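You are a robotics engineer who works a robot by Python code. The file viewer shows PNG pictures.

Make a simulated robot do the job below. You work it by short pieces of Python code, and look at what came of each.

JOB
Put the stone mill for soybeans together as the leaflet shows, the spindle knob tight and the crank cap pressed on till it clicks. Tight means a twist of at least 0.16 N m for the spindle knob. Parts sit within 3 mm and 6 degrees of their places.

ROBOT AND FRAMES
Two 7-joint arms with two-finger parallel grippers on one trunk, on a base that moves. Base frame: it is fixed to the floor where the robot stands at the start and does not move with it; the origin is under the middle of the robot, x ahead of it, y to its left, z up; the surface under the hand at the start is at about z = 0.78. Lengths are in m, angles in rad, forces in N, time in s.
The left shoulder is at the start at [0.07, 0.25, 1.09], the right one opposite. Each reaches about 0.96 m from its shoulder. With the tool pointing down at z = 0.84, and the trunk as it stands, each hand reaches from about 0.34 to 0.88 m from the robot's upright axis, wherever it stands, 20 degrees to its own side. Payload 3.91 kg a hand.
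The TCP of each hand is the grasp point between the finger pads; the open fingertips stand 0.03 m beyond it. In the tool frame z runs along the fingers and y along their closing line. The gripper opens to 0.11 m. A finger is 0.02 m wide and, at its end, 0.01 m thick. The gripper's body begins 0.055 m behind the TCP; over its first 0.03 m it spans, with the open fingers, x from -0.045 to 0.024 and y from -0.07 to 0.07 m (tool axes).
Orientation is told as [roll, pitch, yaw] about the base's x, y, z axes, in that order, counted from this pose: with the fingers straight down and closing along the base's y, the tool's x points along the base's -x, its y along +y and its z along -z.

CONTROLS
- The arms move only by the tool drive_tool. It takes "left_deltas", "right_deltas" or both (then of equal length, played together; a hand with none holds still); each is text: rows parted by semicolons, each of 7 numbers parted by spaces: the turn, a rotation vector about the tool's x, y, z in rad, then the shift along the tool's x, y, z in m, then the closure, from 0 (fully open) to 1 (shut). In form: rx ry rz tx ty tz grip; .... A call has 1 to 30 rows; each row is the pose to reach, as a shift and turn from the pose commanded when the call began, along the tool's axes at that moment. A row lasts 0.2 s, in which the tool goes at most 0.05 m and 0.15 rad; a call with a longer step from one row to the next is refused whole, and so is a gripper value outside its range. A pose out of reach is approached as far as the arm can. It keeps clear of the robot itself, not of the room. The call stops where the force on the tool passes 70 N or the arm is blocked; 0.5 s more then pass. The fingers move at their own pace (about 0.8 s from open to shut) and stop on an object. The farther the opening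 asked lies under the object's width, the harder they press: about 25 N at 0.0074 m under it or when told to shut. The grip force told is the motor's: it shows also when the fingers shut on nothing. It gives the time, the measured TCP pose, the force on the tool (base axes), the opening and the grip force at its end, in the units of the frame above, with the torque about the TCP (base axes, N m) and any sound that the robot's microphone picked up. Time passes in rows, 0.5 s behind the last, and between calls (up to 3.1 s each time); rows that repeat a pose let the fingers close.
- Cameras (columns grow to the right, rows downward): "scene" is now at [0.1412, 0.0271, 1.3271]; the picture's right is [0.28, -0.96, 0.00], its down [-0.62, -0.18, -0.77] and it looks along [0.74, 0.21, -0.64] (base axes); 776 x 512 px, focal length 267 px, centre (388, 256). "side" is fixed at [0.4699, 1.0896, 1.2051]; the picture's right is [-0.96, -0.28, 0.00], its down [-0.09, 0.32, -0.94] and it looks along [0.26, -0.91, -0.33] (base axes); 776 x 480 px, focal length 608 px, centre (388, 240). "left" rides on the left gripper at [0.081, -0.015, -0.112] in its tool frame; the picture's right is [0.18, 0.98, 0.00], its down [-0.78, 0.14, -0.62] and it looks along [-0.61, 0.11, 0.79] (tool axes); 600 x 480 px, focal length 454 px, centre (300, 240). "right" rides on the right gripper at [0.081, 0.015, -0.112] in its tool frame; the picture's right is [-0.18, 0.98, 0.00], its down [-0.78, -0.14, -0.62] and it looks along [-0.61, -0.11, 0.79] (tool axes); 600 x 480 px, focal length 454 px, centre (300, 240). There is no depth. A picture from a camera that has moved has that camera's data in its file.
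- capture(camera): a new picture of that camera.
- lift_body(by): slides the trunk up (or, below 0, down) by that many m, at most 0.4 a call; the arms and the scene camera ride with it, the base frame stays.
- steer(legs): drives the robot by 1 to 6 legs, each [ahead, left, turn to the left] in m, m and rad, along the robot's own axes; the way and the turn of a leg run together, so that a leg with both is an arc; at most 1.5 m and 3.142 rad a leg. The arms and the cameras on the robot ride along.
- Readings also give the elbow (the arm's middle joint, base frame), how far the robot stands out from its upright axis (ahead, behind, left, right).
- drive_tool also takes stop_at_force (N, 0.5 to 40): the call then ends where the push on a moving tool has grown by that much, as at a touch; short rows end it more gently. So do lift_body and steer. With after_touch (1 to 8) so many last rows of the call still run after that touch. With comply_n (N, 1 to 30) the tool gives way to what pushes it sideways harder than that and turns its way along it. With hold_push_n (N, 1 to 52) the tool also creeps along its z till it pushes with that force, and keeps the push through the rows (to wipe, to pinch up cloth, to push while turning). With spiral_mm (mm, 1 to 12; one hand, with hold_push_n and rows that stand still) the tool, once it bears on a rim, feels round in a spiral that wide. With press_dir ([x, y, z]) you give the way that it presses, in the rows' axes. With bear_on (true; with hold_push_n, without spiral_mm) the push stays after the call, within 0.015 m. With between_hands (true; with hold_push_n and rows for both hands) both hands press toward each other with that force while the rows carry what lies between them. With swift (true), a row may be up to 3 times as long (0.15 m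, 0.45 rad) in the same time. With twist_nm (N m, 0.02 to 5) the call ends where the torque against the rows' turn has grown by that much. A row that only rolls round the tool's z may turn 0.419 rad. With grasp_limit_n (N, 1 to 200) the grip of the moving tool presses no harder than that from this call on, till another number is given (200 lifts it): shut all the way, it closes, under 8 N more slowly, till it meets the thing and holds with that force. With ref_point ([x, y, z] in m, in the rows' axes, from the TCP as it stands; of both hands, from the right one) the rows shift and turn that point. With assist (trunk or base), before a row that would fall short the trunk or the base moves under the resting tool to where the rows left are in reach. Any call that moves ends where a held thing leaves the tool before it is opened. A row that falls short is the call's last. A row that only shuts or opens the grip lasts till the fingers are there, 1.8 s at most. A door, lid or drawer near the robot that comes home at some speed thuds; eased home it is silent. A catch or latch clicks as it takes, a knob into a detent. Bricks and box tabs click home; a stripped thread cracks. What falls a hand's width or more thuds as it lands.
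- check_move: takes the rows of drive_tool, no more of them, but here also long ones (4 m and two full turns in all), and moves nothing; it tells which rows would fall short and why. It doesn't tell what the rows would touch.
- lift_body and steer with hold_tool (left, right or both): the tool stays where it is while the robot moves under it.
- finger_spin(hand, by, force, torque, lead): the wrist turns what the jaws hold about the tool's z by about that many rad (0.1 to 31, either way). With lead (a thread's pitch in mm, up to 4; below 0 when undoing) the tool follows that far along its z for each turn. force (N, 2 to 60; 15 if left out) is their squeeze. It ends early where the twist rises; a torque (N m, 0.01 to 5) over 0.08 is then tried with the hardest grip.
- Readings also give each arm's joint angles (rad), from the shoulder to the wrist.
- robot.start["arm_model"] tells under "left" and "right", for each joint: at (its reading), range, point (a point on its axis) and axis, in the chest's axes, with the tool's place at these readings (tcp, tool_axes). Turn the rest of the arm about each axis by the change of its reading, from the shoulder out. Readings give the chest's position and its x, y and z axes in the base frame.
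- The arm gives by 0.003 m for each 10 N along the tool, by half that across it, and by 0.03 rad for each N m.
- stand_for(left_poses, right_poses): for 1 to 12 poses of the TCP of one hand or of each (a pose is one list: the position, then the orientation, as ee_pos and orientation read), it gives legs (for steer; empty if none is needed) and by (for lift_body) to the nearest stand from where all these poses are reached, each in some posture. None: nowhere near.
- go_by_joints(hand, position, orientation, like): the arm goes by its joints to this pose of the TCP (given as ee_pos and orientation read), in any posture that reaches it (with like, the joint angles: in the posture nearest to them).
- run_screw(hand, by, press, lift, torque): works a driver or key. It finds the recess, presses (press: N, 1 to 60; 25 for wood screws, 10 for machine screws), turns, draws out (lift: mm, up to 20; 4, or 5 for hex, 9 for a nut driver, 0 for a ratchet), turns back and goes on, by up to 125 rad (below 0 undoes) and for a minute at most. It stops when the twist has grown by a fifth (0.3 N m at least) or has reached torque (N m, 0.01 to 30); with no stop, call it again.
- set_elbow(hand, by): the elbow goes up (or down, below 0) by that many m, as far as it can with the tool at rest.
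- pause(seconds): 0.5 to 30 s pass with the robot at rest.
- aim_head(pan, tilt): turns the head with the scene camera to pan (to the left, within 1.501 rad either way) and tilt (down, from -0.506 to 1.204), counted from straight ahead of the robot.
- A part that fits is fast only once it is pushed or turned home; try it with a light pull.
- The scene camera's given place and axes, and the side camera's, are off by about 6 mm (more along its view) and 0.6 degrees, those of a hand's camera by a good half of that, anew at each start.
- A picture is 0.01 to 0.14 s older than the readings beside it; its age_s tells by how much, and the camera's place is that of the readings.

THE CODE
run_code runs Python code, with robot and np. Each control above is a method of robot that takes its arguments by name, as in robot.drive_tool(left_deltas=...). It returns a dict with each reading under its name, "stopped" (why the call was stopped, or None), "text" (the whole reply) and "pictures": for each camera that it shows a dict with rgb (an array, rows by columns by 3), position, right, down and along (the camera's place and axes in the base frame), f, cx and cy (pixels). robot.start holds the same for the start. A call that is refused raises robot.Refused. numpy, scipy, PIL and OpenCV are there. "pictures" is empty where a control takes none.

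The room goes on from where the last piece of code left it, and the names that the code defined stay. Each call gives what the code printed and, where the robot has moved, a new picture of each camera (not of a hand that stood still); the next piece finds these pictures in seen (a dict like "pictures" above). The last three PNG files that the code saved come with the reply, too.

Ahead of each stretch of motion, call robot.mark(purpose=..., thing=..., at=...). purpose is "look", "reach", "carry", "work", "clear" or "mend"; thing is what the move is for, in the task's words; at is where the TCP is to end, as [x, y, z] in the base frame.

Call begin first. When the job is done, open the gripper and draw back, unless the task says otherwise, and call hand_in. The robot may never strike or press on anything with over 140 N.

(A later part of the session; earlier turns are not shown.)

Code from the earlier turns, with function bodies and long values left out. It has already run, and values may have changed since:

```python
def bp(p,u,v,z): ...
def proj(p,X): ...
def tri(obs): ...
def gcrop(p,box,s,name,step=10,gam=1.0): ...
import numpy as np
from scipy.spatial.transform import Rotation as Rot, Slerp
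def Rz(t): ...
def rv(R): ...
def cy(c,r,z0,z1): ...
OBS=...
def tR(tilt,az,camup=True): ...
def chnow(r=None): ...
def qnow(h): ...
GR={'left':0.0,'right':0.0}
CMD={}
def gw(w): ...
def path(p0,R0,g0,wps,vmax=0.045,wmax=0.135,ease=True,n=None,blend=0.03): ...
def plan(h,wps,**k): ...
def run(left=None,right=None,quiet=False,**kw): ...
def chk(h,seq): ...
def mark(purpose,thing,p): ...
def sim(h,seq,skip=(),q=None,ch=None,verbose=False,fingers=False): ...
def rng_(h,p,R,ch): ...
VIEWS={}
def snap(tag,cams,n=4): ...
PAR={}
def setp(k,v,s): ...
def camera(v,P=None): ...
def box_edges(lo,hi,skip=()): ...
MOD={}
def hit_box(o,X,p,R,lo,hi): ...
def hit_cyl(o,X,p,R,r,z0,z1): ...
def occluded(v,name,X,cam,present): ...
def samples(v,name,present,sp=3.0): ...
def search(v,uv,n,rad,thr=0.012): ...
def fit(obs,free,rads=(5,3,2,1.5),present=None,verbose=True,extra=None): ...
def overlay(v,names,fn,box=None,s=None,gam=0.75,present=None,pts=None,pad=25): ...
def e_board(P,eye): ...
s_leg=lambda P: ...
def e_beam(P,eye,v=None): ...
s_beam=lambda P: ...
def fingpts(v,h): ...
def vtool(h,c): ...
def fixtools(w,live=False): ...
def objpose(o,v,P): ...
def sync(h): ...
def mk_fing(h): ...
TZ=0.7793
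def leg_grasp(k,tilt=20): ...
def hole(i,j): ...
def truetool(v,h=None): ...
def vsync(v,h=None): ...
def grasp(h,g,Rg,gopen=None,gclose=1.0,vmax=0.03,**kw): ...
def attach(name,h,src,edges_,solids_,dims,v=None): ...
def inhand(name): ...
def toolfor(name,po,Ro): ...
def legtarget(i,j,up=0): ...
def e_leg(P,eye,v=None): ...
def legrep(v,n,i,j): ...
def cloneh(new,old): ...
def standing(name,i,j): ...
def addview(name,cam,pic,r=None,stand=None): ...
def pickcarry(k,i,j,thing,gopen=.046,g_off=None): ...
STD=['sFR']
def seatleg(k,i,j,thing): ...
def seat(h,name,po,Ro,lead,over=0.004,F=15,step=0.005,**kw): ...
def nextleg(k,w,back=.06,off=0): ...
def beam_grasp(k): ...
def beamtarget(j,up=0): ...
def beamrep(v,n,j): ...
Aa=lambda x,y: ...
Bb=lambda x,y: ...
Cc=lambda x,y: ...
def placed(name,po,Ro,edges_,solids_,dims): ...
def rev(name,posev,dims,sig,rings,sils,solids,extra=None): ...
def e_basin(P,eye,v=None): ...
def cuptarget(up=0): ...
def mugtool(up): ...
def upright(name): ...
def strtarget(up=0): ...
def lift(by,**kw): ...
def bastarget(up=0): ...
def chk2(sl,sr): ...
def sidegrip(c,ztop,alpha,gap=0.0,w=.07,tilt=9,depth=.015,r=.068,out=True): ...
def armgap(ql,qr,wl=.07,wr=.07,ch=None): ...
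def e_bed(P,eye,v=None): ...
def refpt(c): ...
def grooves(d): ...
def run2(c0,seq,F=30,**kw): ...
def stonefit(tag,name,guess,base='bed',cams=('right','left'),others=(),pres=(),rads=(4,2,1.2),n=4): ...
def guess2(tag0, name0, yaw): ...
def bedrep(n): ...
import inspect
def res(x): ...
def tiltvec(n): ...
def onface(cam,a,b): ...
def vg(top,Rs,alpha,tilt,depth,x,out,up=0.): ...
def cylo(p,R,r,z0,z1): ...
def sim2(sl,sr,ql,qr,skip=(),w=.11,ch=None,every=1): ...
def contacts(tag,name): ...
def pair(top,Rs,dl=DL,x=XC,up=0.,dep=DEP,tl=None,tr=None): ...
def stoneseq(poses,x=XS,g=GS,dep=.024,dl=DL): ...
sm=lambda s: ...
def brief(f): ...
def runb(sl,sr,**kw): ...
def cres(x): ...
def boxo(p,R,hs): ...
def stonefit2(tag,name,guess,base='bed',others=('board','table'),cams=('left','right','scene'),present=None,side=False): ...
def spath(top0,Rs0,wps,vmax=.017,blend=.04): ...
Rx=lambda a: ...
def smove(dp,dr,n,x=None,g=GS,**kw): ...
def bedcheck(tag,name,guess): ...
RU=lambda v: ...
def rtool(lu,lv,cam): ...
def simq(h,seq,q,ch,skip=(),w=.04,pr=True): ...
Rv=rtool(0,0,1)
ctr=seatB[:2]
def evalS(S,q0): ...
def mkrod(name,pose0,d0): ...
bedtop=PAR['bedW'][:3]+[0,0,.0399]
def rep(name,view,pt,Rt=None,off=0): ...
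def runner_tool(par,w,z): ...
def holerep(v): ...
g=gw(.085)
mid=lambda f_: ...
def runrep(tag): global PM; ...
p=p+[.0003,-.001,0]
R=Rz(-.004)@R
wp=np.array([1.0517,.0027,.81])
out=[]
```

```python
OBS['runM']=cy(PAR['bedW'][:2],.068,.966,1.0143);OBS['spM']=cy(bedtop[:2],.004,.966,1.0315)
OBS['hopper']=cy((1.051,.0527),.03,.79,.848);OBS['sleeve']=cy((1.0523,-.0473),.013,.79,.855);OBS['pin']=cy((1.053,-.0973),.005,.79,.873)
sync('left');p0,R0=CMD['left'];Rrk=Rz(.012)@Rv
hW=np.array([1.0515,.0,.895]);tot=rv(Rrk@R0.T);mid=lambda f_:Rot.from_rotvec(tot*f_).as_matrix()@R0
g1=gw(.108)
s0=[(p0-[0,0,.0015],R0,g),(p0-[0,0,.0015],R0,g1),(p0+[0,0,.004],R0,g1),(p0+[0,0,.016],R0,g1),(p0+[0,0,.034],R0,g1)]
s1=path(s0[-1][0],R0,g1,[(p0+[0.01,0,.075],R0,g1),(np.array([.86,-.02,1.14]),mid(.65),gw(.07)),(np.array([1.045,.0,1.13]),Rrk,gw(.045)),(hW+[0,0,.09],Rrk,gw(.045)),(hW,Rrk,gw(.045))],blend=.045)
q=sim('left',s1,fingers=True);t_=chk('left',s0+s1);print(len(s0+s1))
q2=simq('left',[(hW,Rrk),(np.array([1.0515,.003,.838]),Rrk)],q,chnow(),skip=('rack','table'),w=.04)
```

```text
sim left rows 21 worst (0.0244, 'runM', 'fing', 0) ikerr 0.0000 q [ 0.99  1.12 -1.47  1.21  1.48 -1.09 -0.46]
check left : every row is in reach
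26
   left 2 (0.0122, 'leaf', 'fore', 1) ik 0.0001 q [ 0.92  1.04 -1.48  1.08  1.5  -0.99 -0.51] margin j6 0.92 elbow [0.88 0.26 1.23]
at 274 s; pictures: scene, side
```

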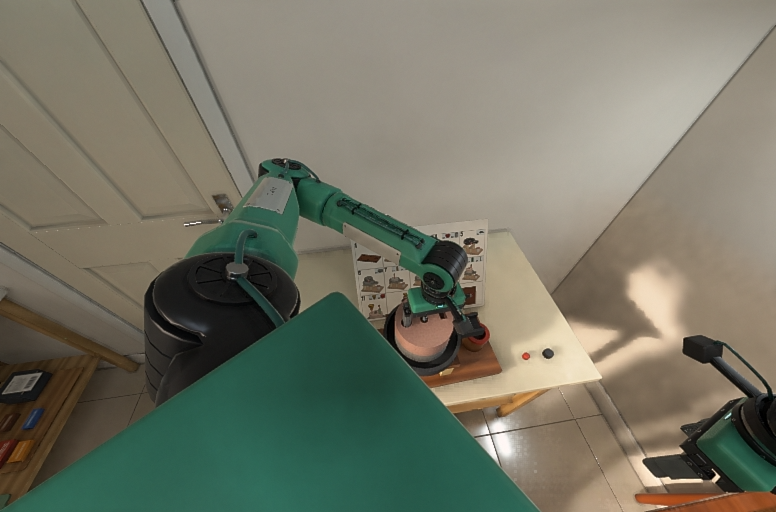

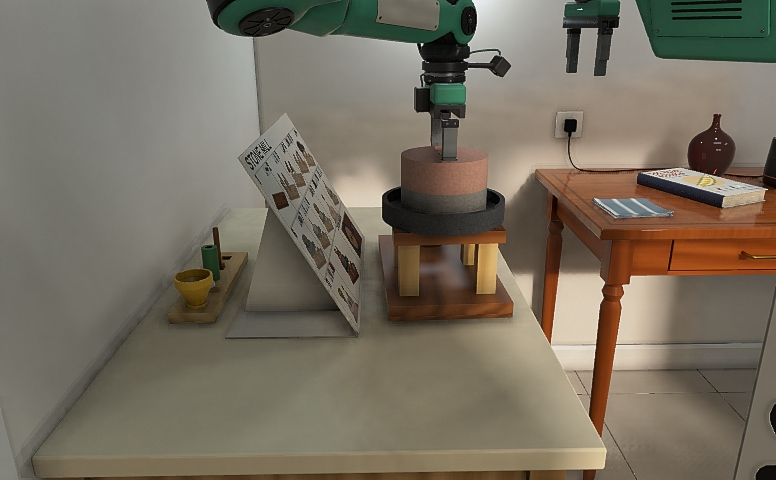

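```python
sync('right');pr0,Rr0=CMD['right'];kn=PAR['knob'][:3].copy();print(kn,PAR['d_knob'],PAR['cap'],PAR['d_cap'])
for az in(17,70,120,160):
    Rk=tR(0,az,True);hK=np.r_[kn[:2],.845]
    s=path(pr0,Rr0,GR['right'],[(np.array([.56,-.40,1.0]),Rk,gw(.05)),(hK,Rk,gw(.045))]);q=simq('right',s,qnow('right'),chnow(),skip=('table','knob'))
    s=path(hK,Rk,0,[(hK+[0,0,.08],Rk,0),(np.array([.62,-.28,1.09]),Rk,0),(np.r_[ctr,1.09],Rk,0),(np.r_[ctr,1.05],Rk,0)]);q=simq('right',s,q,chnow(),skip=('table','knob','spM','runM'))
```

```text
[ 0.6121 -0.4157  0.7794] [0.0134 0.0171] [ 0.6141 -0.348   0.7793] [0.0094 0.0158 0.0056]
   right 12 (0.0332, 'cap', 'fing', 11) ik 0.0000 q [ 1.02  0.05 -1.46  0.81 -2.03  1.26 -0.48] margin j6 0.25 elbow [ 0.27 -0.33  1.16]
   right 16 (0.0429, 'cap', 'fing', 0) ik 0.0000 q [ 1.11 -0.28 -1.52  1.49 -2.03  1.71  0.44] margin j2 0.12 elbow [ 0.38 -0.26  1.2 ]
   right 13 (0.049, 'cap', 'fing', 12) ik 0.0000 q [ 1.05  0.05 -1.53  0.81 -1.97  1.23 -1.4 ] margin j6 0.25 elbow [ 0.27 -0.34  1.17]
   right 16 (0.054, 'bed', 'fing', 15) ik 0.0000 q [ 1.17 -0.28 -1.56  1.49 -1.96  1.66 -0.47] margin j2 0.12 elbow [ 0.38 -0.27  1.22]
   right 19 (0.0433, 'cap', 'fing', 18) ik 0.0001 q [ 1.07  0.05 -1.58  0.81 -1.92  1.21 -2.26] margin j6 0.25 elbow [ 0.28 -0.34  1.17]
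   right 16 (0.0511, 'cap', 'fing', 0) ik 0.0000 q [ 1.22 -0.28 -1.6   1.49 -1.91  1.61 -1.32] margin j2 0.12 elbow [ 0.39 -0.27  1.23]
   right 25 (0.0332, 'cap', 'fing', 24) ik 0.0001 q [ 1.09  0.05 -1.62  0.81 -1.89  1.19 -2.95] margin j7 0.05 elbow [ 0.28 -0.34  1.18]
   right 16 (0.0429, 'cap', 'fing', 0) ik 0.0000 q [ 1.25 -0.28 -1.63  1.49 -1.88  1.57 -2.01] margin j7 0.07 elbow [ 0.39 -0.28  1.24]
at 274 s; pictures: none, as the robot has not moved
```

```python
Rk=tR(0,100,True);hK=np.r_[kn[:2],.845]
sk=path(pr0,Rr0,GR['right'],[(np.array([.56,-.40,1.0]),Rk,gw(.05)),(hK,Rk,gw(.045))],n=len(s1))
sk2=path(hK,Rk,0,[(hK+[0,0,.08],Rk,0),(np.array([.62,-.28,1.09]),Rk,0),(np.r_[ctr,1.09],Rk,0),(np.r_[ctr,1.05],Rk,0)])
sk3=[(np.r_[ctr,1.05],Rz(-a)@Rk,0) for a in(.8,1.6,2.4,3.2)]
A_=s1[1::2]+[s1[-1]];B_=sk[1::2]+[sk[-1]];B_+=sk2[1::2]+[sk2[-1]]+sk3;A_+=[s1[-1]]*(len(B_)-len(A_))
print(len(A_));t_=chk2(A_,B_)
ql_,qr_=sim2(A_,B_,qnow('left'),qnow('right'),skip=('table','knob','spM','runM'),w=.045)
```

```text
24
check2: every row is in reach
L (0.0249, 'hopper', 'fing', 10) R (0.0515, 'cap', 'fing', 10) gap (0.143, 'upper', 'cam', 17) ik 0.0002 [ 0.99  1.12 -1.48  1.21  1.48 -1.08 -0.46] [ 0.78 -0.34 -1.24  1.49 -2.44  1.98  1.97]
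at 274 s; pictures: scene, side
```

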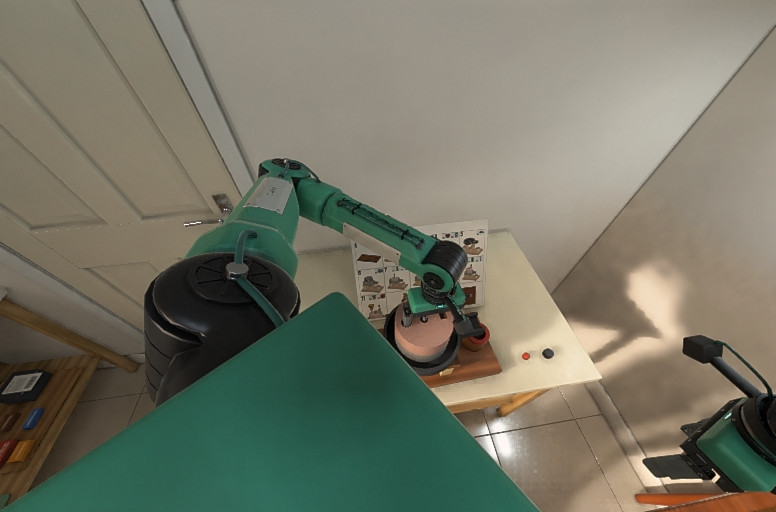

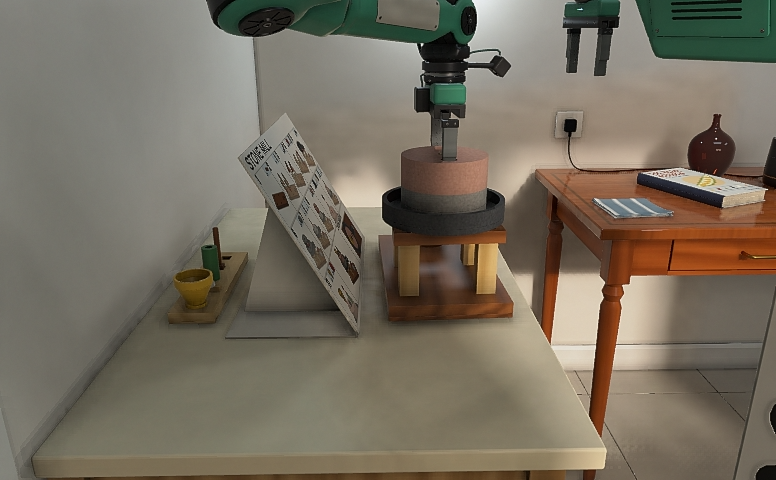

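```python
mark('clear','runner',s0[-1][0])
r=run(left=s0[:2])
if not r['stopped']: r=run(left=s0[2:],stop_at_force=6)
```

```text
t 274.8 stopped: None
  left p [ 0.6638 -0.0417  1.0179] z [-0.002  0.001 -1.   ] x [-0.998 -0.063  0.002] F [ 0.1 -0.6 -0.3] Tq [ 0.   -0.05  0.02] w 0.1076 ff 0.2 q [ 1.03  1.04 -1.48  2.31  1.12 -1.48  2.34]
  | left joints allow a turn about the tool's z of: [5.411, -0.698]
  | stops so far: 1, the hardest at 72 N
t 277.3 stopped: None
  left p [ 0.6661 -0.0424  1.0541] z [-0.002  0.001 -1.   ] x [-0.998 -0.063  0.002] F [ 0.1  0.7 -0.2] Tq [0.02 0.02 0.06] w 0.1076 ff 0.1 q [ 1.09  1.06 -1.43  2.35  1.2  -1.53  2.34]
  | left joints allow a turn about the tool's z of: [5.411, -0.698]
  | stops so far: 1, the hardest at 72 N
at 277 s; pictures: scene, left, side
```

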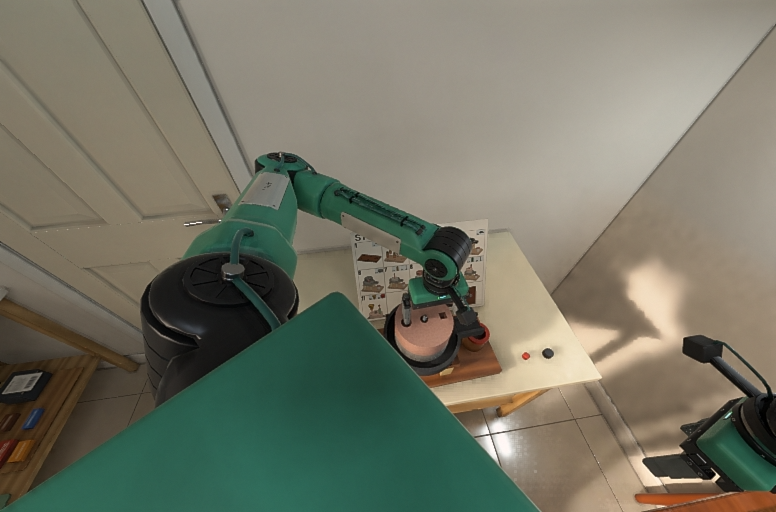

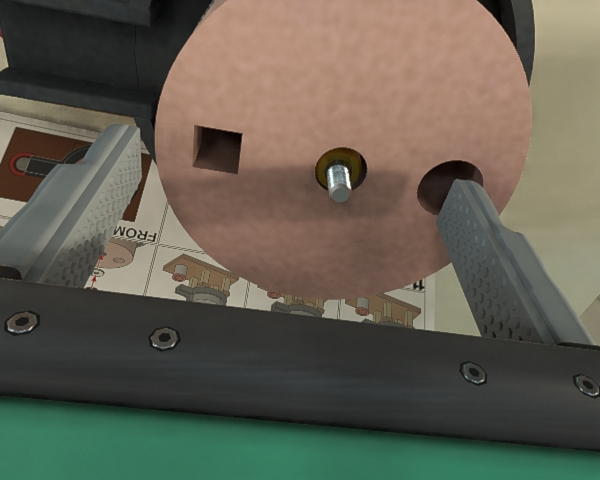

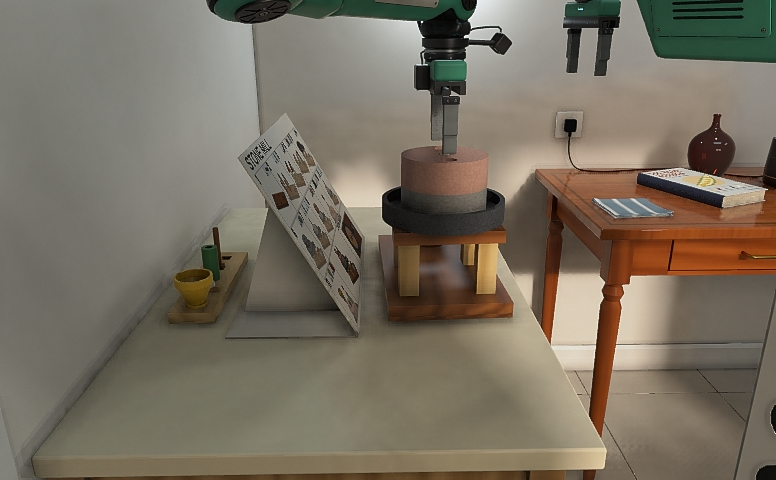

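```python
snap('u0',['left','side','scene'],5)
setp('ruW',np.r_[PAR['bedW'][:2]+[0,.0005],.9663,-1.52,0,0],[.001,.001,.0003,.02,.002,.002])
PM=['bedW','bas2','board','spW','buW','fing_left','fing_right','table','ruW']+STD
fit({'u0_left':['ruW','bas2','spW'],'u0_side':['ruW'],'u0_scene':['ruW','bas2','board','table']},['ruW','view_u0_left','view_u0_scene'],rads=(5,3,2,1.5),present=PM)
mark('reach','washer',np.array([1.0515,.003,.838]))
r=run(left=s1,right=sk)
snap('u1',['left','right','side'],8)
gcrop(VIEWS['u1_left']['rgb'],(180,0,420,200),5.5,'a.png',gam=.7)
gcrop(VIEWS['u1_right']['rgb'],(200,60,400,220),6,'b.png',gam=.7)
```

```text
ruW [ 0.6632 -0.0268  0.9662 -1.5188 -0.0001  0.0007] +- [0.2 0.2 0.2 2.1 1.7 1.8]
{'u0_left': (275, 0.19), 'u0_side': (92, 0.14), 'u0_scene': (313, 0.19)}
t 282.7 stopped: None
  left p [1.052  0.0029 0.8942] z [-0.001 -0.002 -1.   ] x [-0.012  1.    -0.002] F [-0.2 -0.3 -0.2] Tq [ 0.04 -0.    0.  ] w 0.0446 ff 0.1 q [ 0.97  1.13 -1.44  1.23  1.46 -1.09 -0.45]
  right p [ 0.6091 -0.4158  0.8451] z [-0.001 -0.001 -1.   ] x [-0.18   0.984 -0.001] F [0.2 0.4 0.2] Tq [ 0.03 -0.02 -0.02] w 0.0458 ff 0.1 q [ 1.07  0.07 -1.57  0.84 -1.94  1.22 -1.91]
  | left joints allow a turn about the tool's z of: [2.443, -3.491]
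  | right joints allow a turn about the tool's z of: [5.061, -1.047]
  | stops so far: 1, the hardest at 72 N
at 283 s; pictures: scene, right, left, side, a.png, b.png
```

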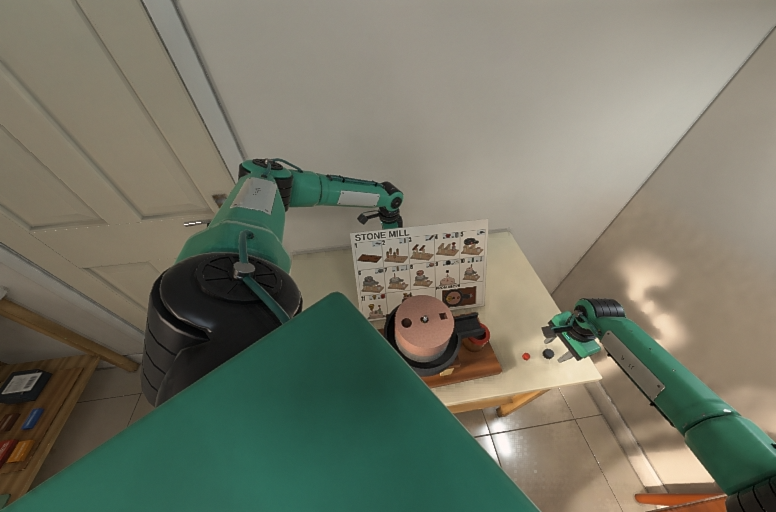

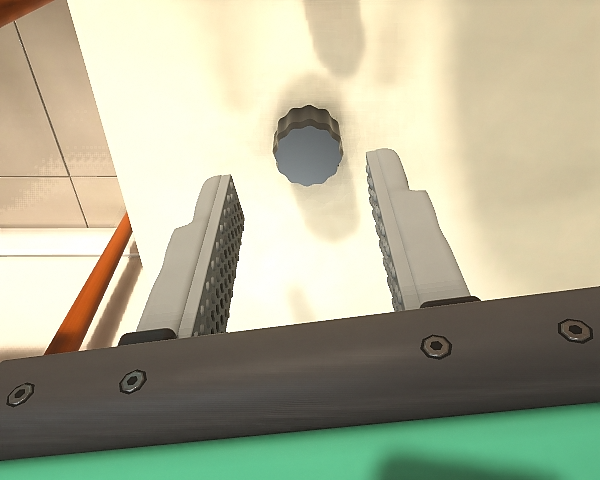

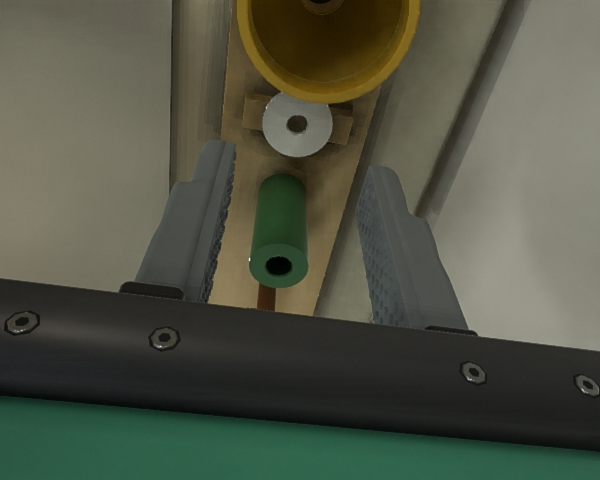

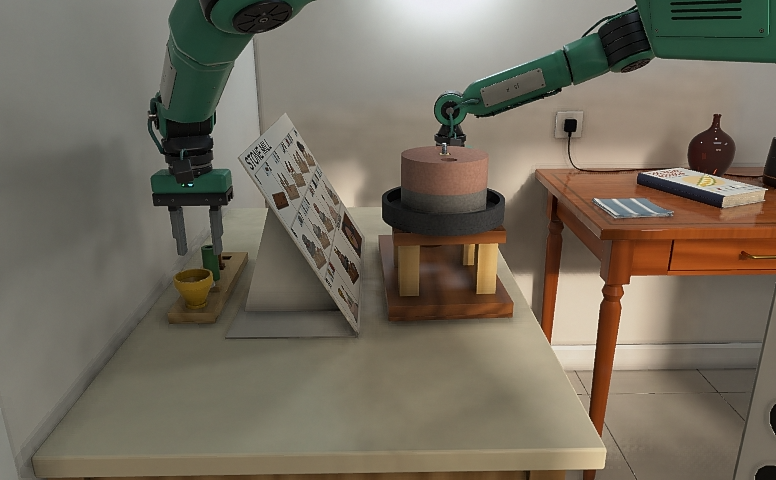

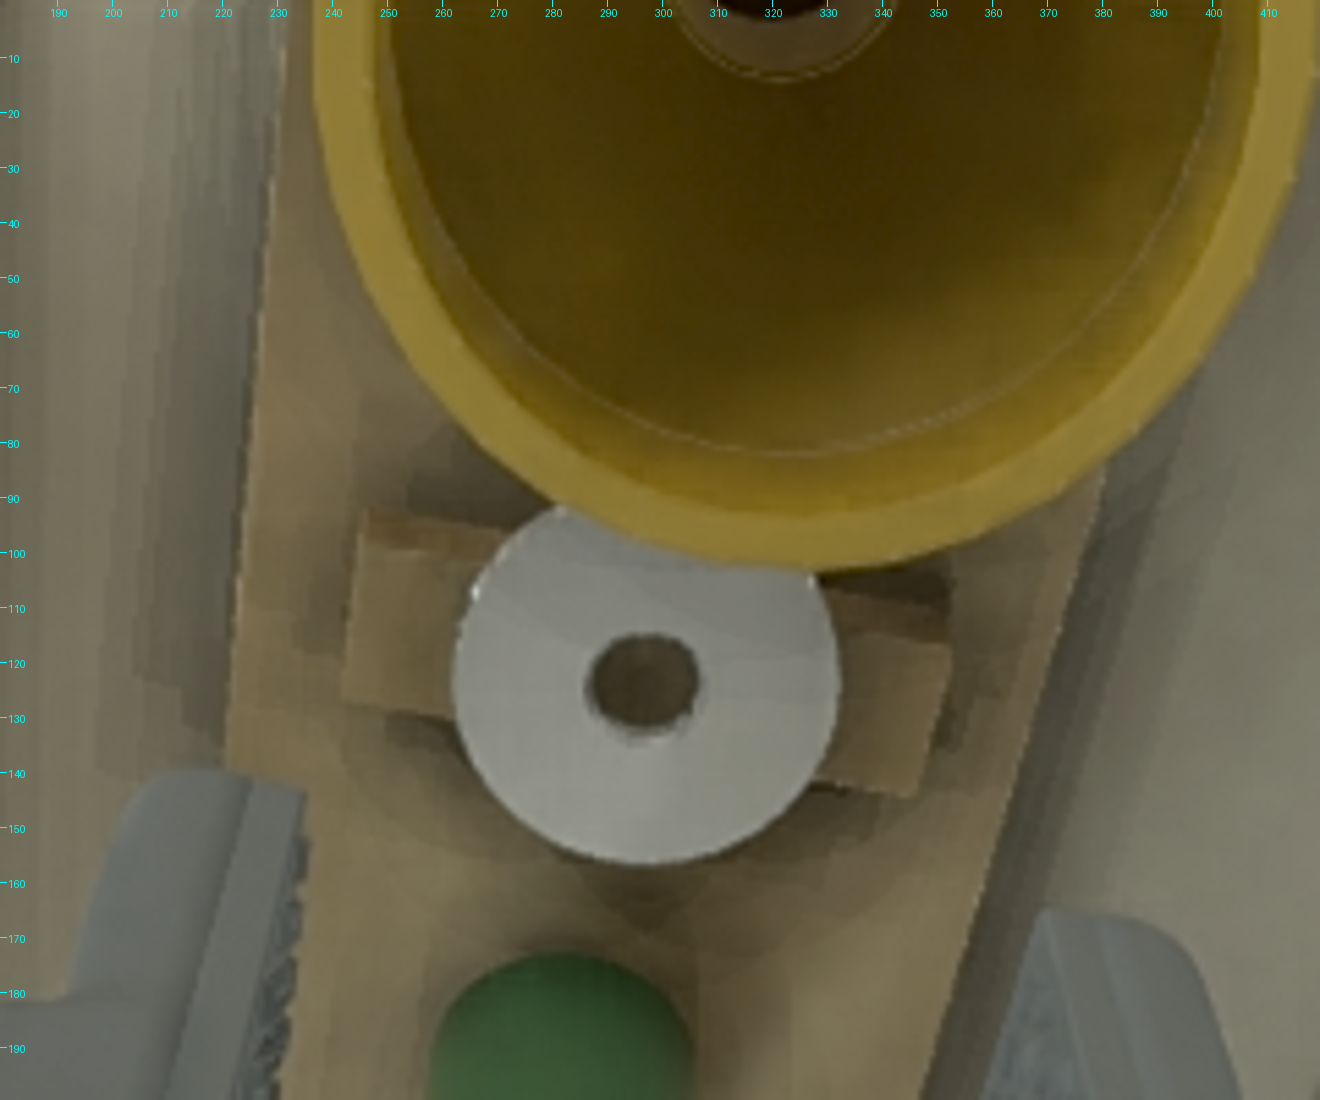

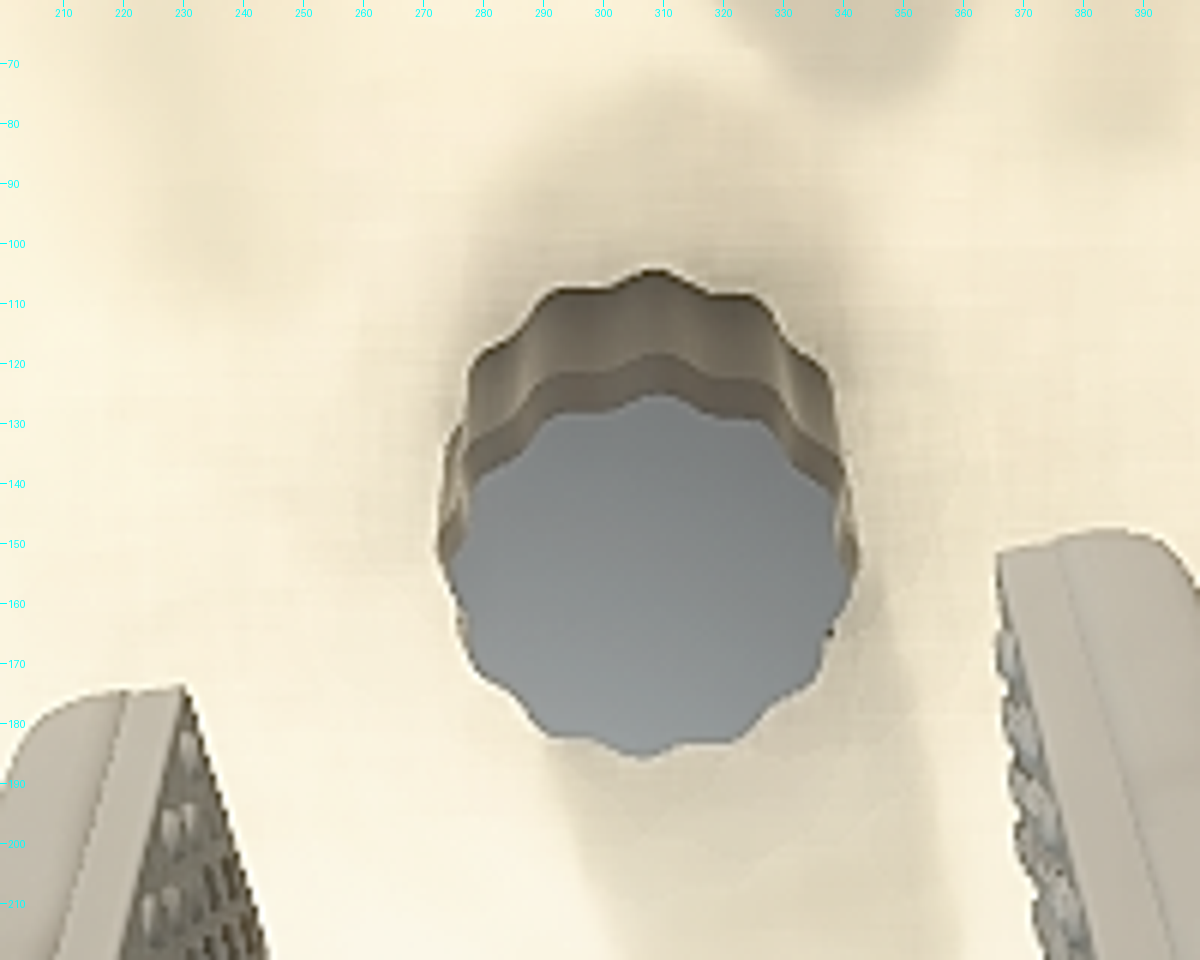

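```python
fit({'u1_left':['rack']},['view_u1_left'],rads=(5,3,2,1.5),present=['rack','fing_left'])
cu=camera('u1_left');cD=camera('t4_side')
print('washer',[bp(cu,x,y,.8085) for x,y in((261.6,122),(332.3,124),(296,157),(297,123.5),(285.8,123.5),(307.4,124.5))])
print('bar',[bp(cu,x,y,.8055) for x,y in((244.5,99),(241.5,127),(352.4,116.5),(345.5,144.3))],bp(cu,245.5,92,.7975),bp(cD,218.7,286.6,.8055),bp(cD,219.5,291.5,.7975))
print('sleeve top',tri([(cu,279,265.5),(cD,208.2,246.6)]),[bp(cu,x,y,.855) for x,y in((249.5,262),(308.5,268),(266,264.5),(292,266))])
print('hopper',[bp(cu,x,y,.848) for x,y in((236.5,10),(325,103.5),(419,5))],[bp(cD,x,y,.848) for x,y in((173,279),(212.5,274))])
def tube(name,pos,d,sig):
    rev(name,pos,d,sig,lambda d:[(d[0],d[1],1,1),(d[2],d[1],1,0),(d[0],0,-1,1)],lambda d:[(d[0],d[0],0,d[1])],lambda d:[('c',d[0]*.98,0,d[1]-.0002)])
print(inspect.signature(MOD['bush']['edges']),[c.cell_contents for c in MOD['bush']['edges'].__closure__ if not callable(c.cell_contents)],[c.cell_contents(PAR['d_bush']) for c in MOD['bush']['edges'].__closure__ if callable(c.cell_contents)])
gcrop(VIEWS['t4_side']['rgb'],(165,220,245,325),11,'a.png',gam=.6,step=5)
```

```text
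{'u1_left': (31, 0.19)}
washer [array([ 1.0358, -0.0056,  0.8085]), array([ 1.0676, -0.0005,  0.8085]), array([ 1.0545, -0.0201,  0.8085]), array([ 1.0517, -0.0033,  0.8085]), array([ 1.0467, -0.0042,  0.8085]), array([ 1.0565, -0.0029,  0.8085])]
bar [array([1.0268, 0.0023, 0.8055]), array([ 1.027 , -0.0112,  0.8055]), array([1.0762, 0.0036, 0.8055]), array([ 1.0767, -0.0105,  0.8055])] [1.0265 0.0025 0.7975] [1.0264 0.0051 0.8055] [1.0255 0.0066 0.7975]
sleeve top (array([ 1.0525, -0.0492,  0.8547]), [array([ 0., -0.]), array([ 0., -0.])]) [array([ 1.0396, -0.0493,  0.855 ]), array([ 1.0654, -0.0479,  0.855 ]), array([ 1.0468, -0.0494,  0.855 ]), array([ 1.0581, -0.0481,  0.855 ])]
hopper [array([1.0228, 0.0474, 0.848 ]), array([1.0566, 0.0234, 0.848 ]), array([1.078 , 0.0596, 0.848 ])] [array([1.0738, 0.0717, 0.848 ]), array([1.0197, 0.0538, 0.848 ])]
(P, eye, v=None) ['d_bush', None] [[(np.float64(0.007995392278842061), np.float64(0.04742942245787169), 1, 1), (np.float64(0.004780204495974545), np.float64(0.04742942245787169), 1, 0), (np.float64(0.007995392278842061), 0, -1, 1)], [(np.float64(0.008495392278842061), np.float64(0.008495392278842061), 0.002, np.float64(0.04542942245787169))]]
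at 283 s; pictures: a.png
```

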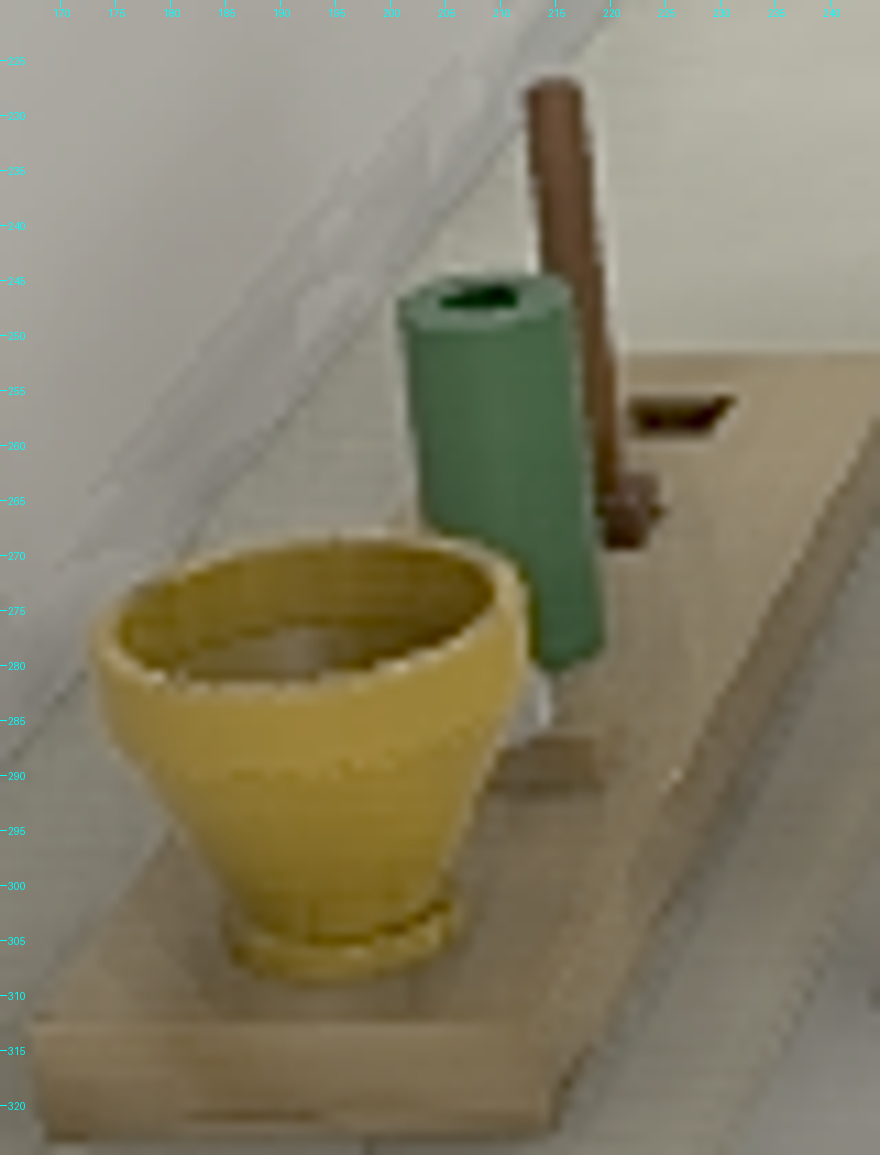

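```python
tube('wash',[1.0517,-.0033,.8055],[.016,.003,.005],[.001,.001,.001]);setp('wash',PAR['wash'],[.003,.003,.0003])
tube('slv',[1.0525,-.0492,.7975],[.013,.0572,.0057],[.001,.002,.001]);setp('slv',PAR['slv'],[.003,.003,.0003])
setp('d_bar',[.025,.007,.008],[.001,.001,.001]);setp('bar',[1.0517,-.004,.7975,.012],[.002,.003,.0002,.003])
MOD['bar']=dict(pose='bar',dims=['d_bar'],edges=lambda P,eye,v=None:box_edges([-P['d_bar'][0],-P['d_bar'][1],0],[P['d_bar'][0],P['d_bar'][1],P['d_bar'][2]]),solids=lambda P:[('b',[-.0245,-.0065,0],[.0245,.0065,.0075])])
# hopper: origin under the collar; dims: rim r, top z, inner r, band bottom z, collar r, collar top, neck r
rev('hop',[1.0508,.052,.7975],[.0285,.0505,.0248,.039,.0158,.004,.0135],[.001,.002,.001,.002,.001,.001,.001],
    lambda d:[(d[0],d[1],1,1),(d[2],d[1],1,0),(d[4],0,-1,1),(d[4],d[5],1,1)],
    lambda d:[(d[0],d[0],d[3],d[1]),(d[6],d[0],d[5]+.002,d[3])],
    lambda d:[('c',d[0]*.99,d[3],d[1]-.0003),('c',d[6],0,d[3]),('c',d[6]*.5+d[0]*.5-.0005,d[3]*.5+d[5]*.5+.001,d[3]),('c',d[6]*.25+d[0]*.75-.0005,d[3]*.75+d[5]*.25+.001,d[3])])
setp('hop',PAR['hop'],[.003,.004,.0003])
mkrod('pin',[1.053,-.0985,.8055,.012],[.008,.018,.005,.067])
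PK=['rack','wash','bar','slv','hop','pin','fing_left']
fit({'u1_left':['rack','wash','bar','slv','hop'],'t4_side':['slv','hop','pin','bar'],'q2_left':['pin'],'q1_left':['pin'],'r1_left':['hop']},['wash','d_wash','bar','d_bar','slv','d_slv','hop','d_hop','pin','d_pin','view_u1_left'],rads=(3,2,1.5),present=PK)
overlay('u1_left',['rack','wash','bar','slv','hop'],'a.png',present=PK,box=(200,0,420,310),s=3.6)
overlay('t4_side',['wash','bar','slv','hop','pin'],'b.png',present=PK,box=(165,220,245,325),s=10)
```

```text
wash [ 1.0517 -0.003   0.8055] +- [0.2 0.5 0.3]
d_wash [0.0162 0.0023 0.0045] +- [0.1 0.8 0.1]
bar [ 1.0518 -0.0031  0.7975  0.0115] +- [0.2 0.4 0.2 2.7]
d_bar [0.025  0.007  0.0078] +- [0.2 0.1 0.5]
slv [ 1.0521 -0.0481  0.7974] +- [0.1 0.5 0.3]
d_slv [0.0128 0.0576 0.0054] +- [0.1 0.3 0.1]
hop [1.051  0.052  0.7973] +- [0.2 0.3 0.2]
d_hop [0.0289 0.0488 0.0254 0.0375 0.016  0.0044 0.0137] +- [0.1 0.4 0.1 1.1 0.2 0.3 0.4]
pin [ 1.0533 -0.0987  0.8053  0.0226] +- [ 0.1  0.2  1.4 34.3]
d_pin [0.0083 0.018  0.0049 0.0673] +- [0.2 5.  0.1 1.3]
{'u1_left': (351, 0.22), 't4_side': (301, 0.28), 'q2_left': (66, 0.25), 'q1_left': (12, 0.61), 'r1_left': (66, 0.2)}
a.png u1_left box (200, 0, 420, 310) scale 3.600
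b.png t4_side box (165, 220, 245, 325) scale 10.000
at 283 s; pictures: a.png, b.png
```

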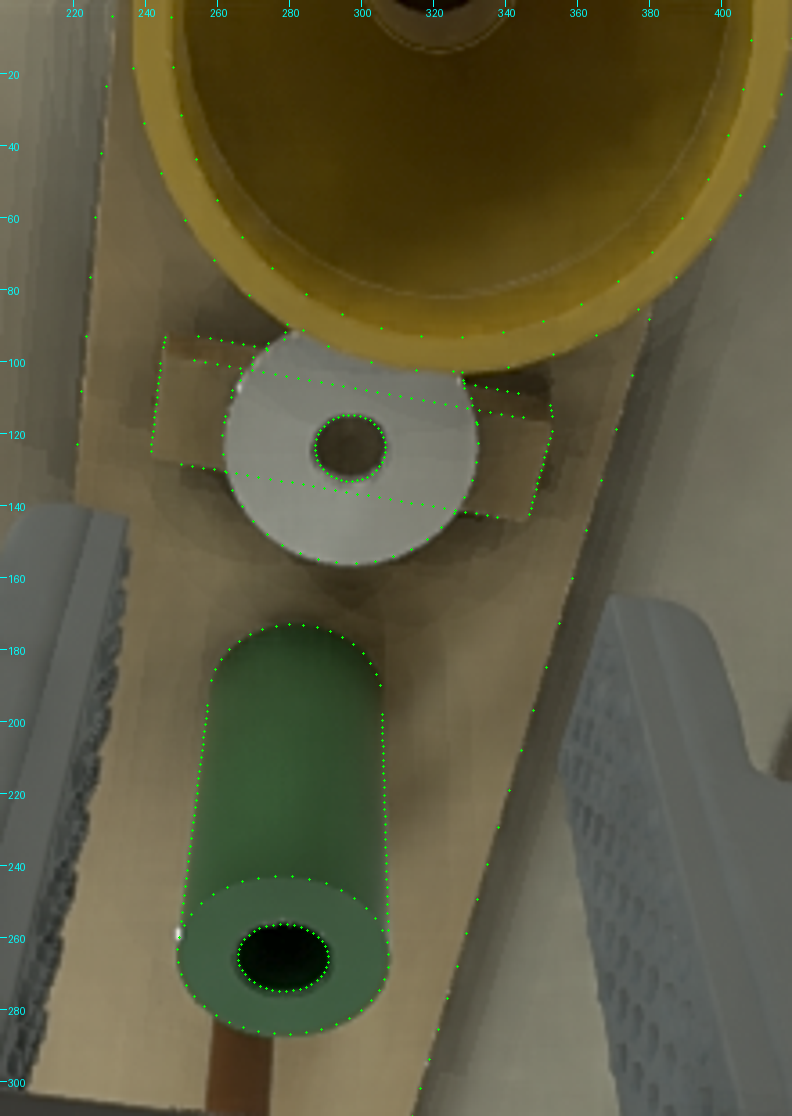

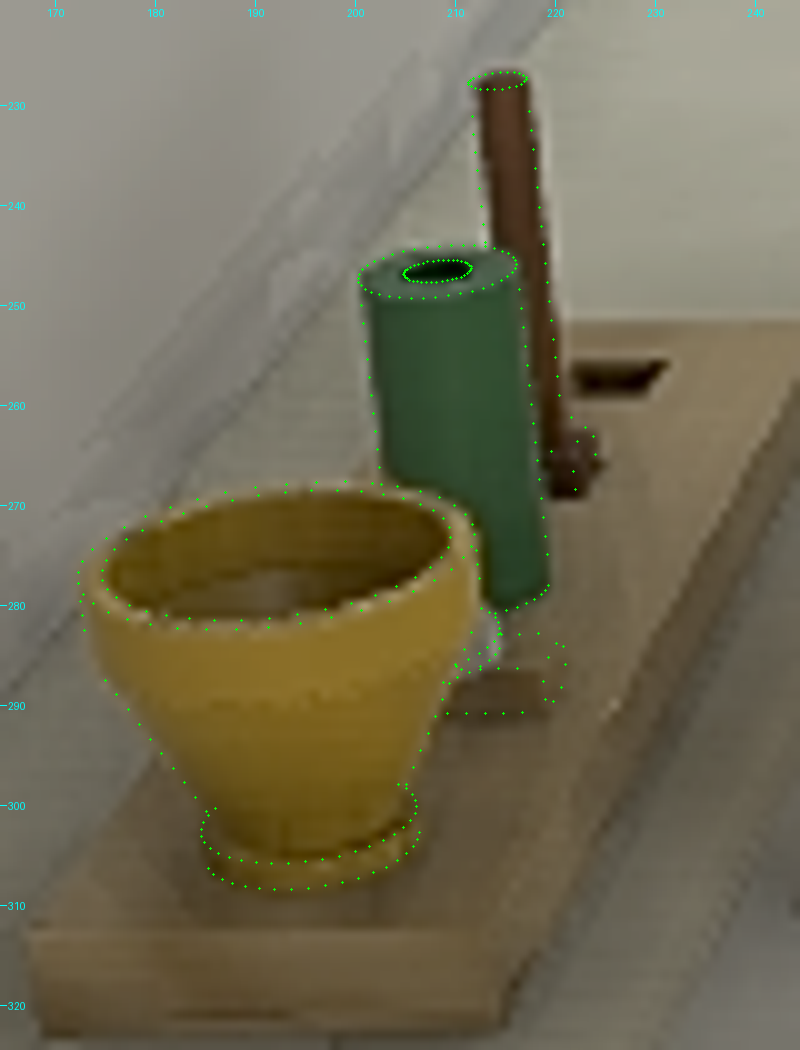

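```python
setp('knob',PAR['knob'],[.002,.002,.0002]);setp('d_knob',PAR['d_knob'],[.001,.001])
fit({'u1_right':['knob','table']},['knob','d_knob','view_u1_right'],rads=(5,3,2,1.5),present=['knob','table','fing_right'])
overlay('u1_right',['knob','table'],'a.png',present=['knob','table','fing_right'],box=(250,80,370,200),s=7)
vsync('u1_left');vsync('u1_right')
gW=np.r_[PAR['wash'][:2],.8053+.03];gK=np.r_[PAR['knob'][:2],TZ+.033]
sl=plan('left',[(gW+[0,0,.005],Rrk,gw(.039))],vmax=.022);sr=plan('right',[(gK,Rk,gw(.04))],n=len(sl))
sim2(sl,sr,qnow('left'),qnow('right'),skip=('rack','table','knob'),w=.039);t_=chk2(sl,sr)
r=run(left=sl,right=sr)
snap('u2',['left','right','side'],4)
fit({'u2_left':['rack','wash','bar','slv','hop']},['view_u2_left'],rads=(5,3,2,1.5),present=PK)
p,R=truetool('u2_left','left');print((p-gW)*1000,np.degrees(rv(R@Rrk.T)))
gcrop(VIEWS['u2_side']['rgb'],(130,60,330,330),4,'b.png',gam=.7)
```

```text
knob [ 0.6119 -0.4153  0.7794] +- [0.9 1.  0.2]
d_knob [0.0137 0.0172] +- [0.1 0.5]
{'u1_right': (66, 0.42)}
a.png u1_right box (250, 80, 370, 200) scale 7.000
vsync left [-0.1538  2.2005 -1.3511] [-0.0025  0.0007  0.0006]
vsync right [-2.4932 -1.8102 -1.0496] [-0.0002  0.0016  0.0053]
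L (0.0126, 'leaf', 'fore', 4) R (0.0467, 'cap', 'fing', 4) gap (0.423, 'upper', 'upper', 4) ik 0.0002 [ 0.91  1.03 -1.45  1.08  1.48 -1.01 -0.51] [ 1.03 -0.01 -1.57  0.68 -1.93  1.16 -1.98]
check2: every row is in reach
t 284.6 stopped: None
  left p [ 1.0524 -0.0042  0.8403] z [-0.001 -0.002 -1.   ] x [-0.01   1.    -0.002] F [ 0.1 -0.1 -0.3] Tq [0.   0.01 0.  ] w 0.0386 ff 0.0 q [ 0.92  1.04 -1.48  1.1   1.49 -1.   -0.5 ]
  right p [ 0.6122 -0.4137  0.8127] z [-0.002  0.004 -1.   ] x [-0.17   0.985  0.004] F [0.7 0.4 0.7] Tq [-0.03 -0.02  0.01] w 0.0407 ff 0.1 q [ 1.03  0.01 -1.58  0.72 -1.93  1.16 -1.95]
  | left joints allow a turn about the tool's z of: [2.443, -3.491]
  | right joints allow a turn about the tool's z of: [5.061, -1.047]
  | stops so far: 1, the hardest at 72 N
{'u2_left': (222, 0.27)}
[ 0.2173 -1.5118  4.9153] [-0.0766  0.1308 -0.0275]
at 285 s; pictures: scene, right, left, side, a.png, b.png
```

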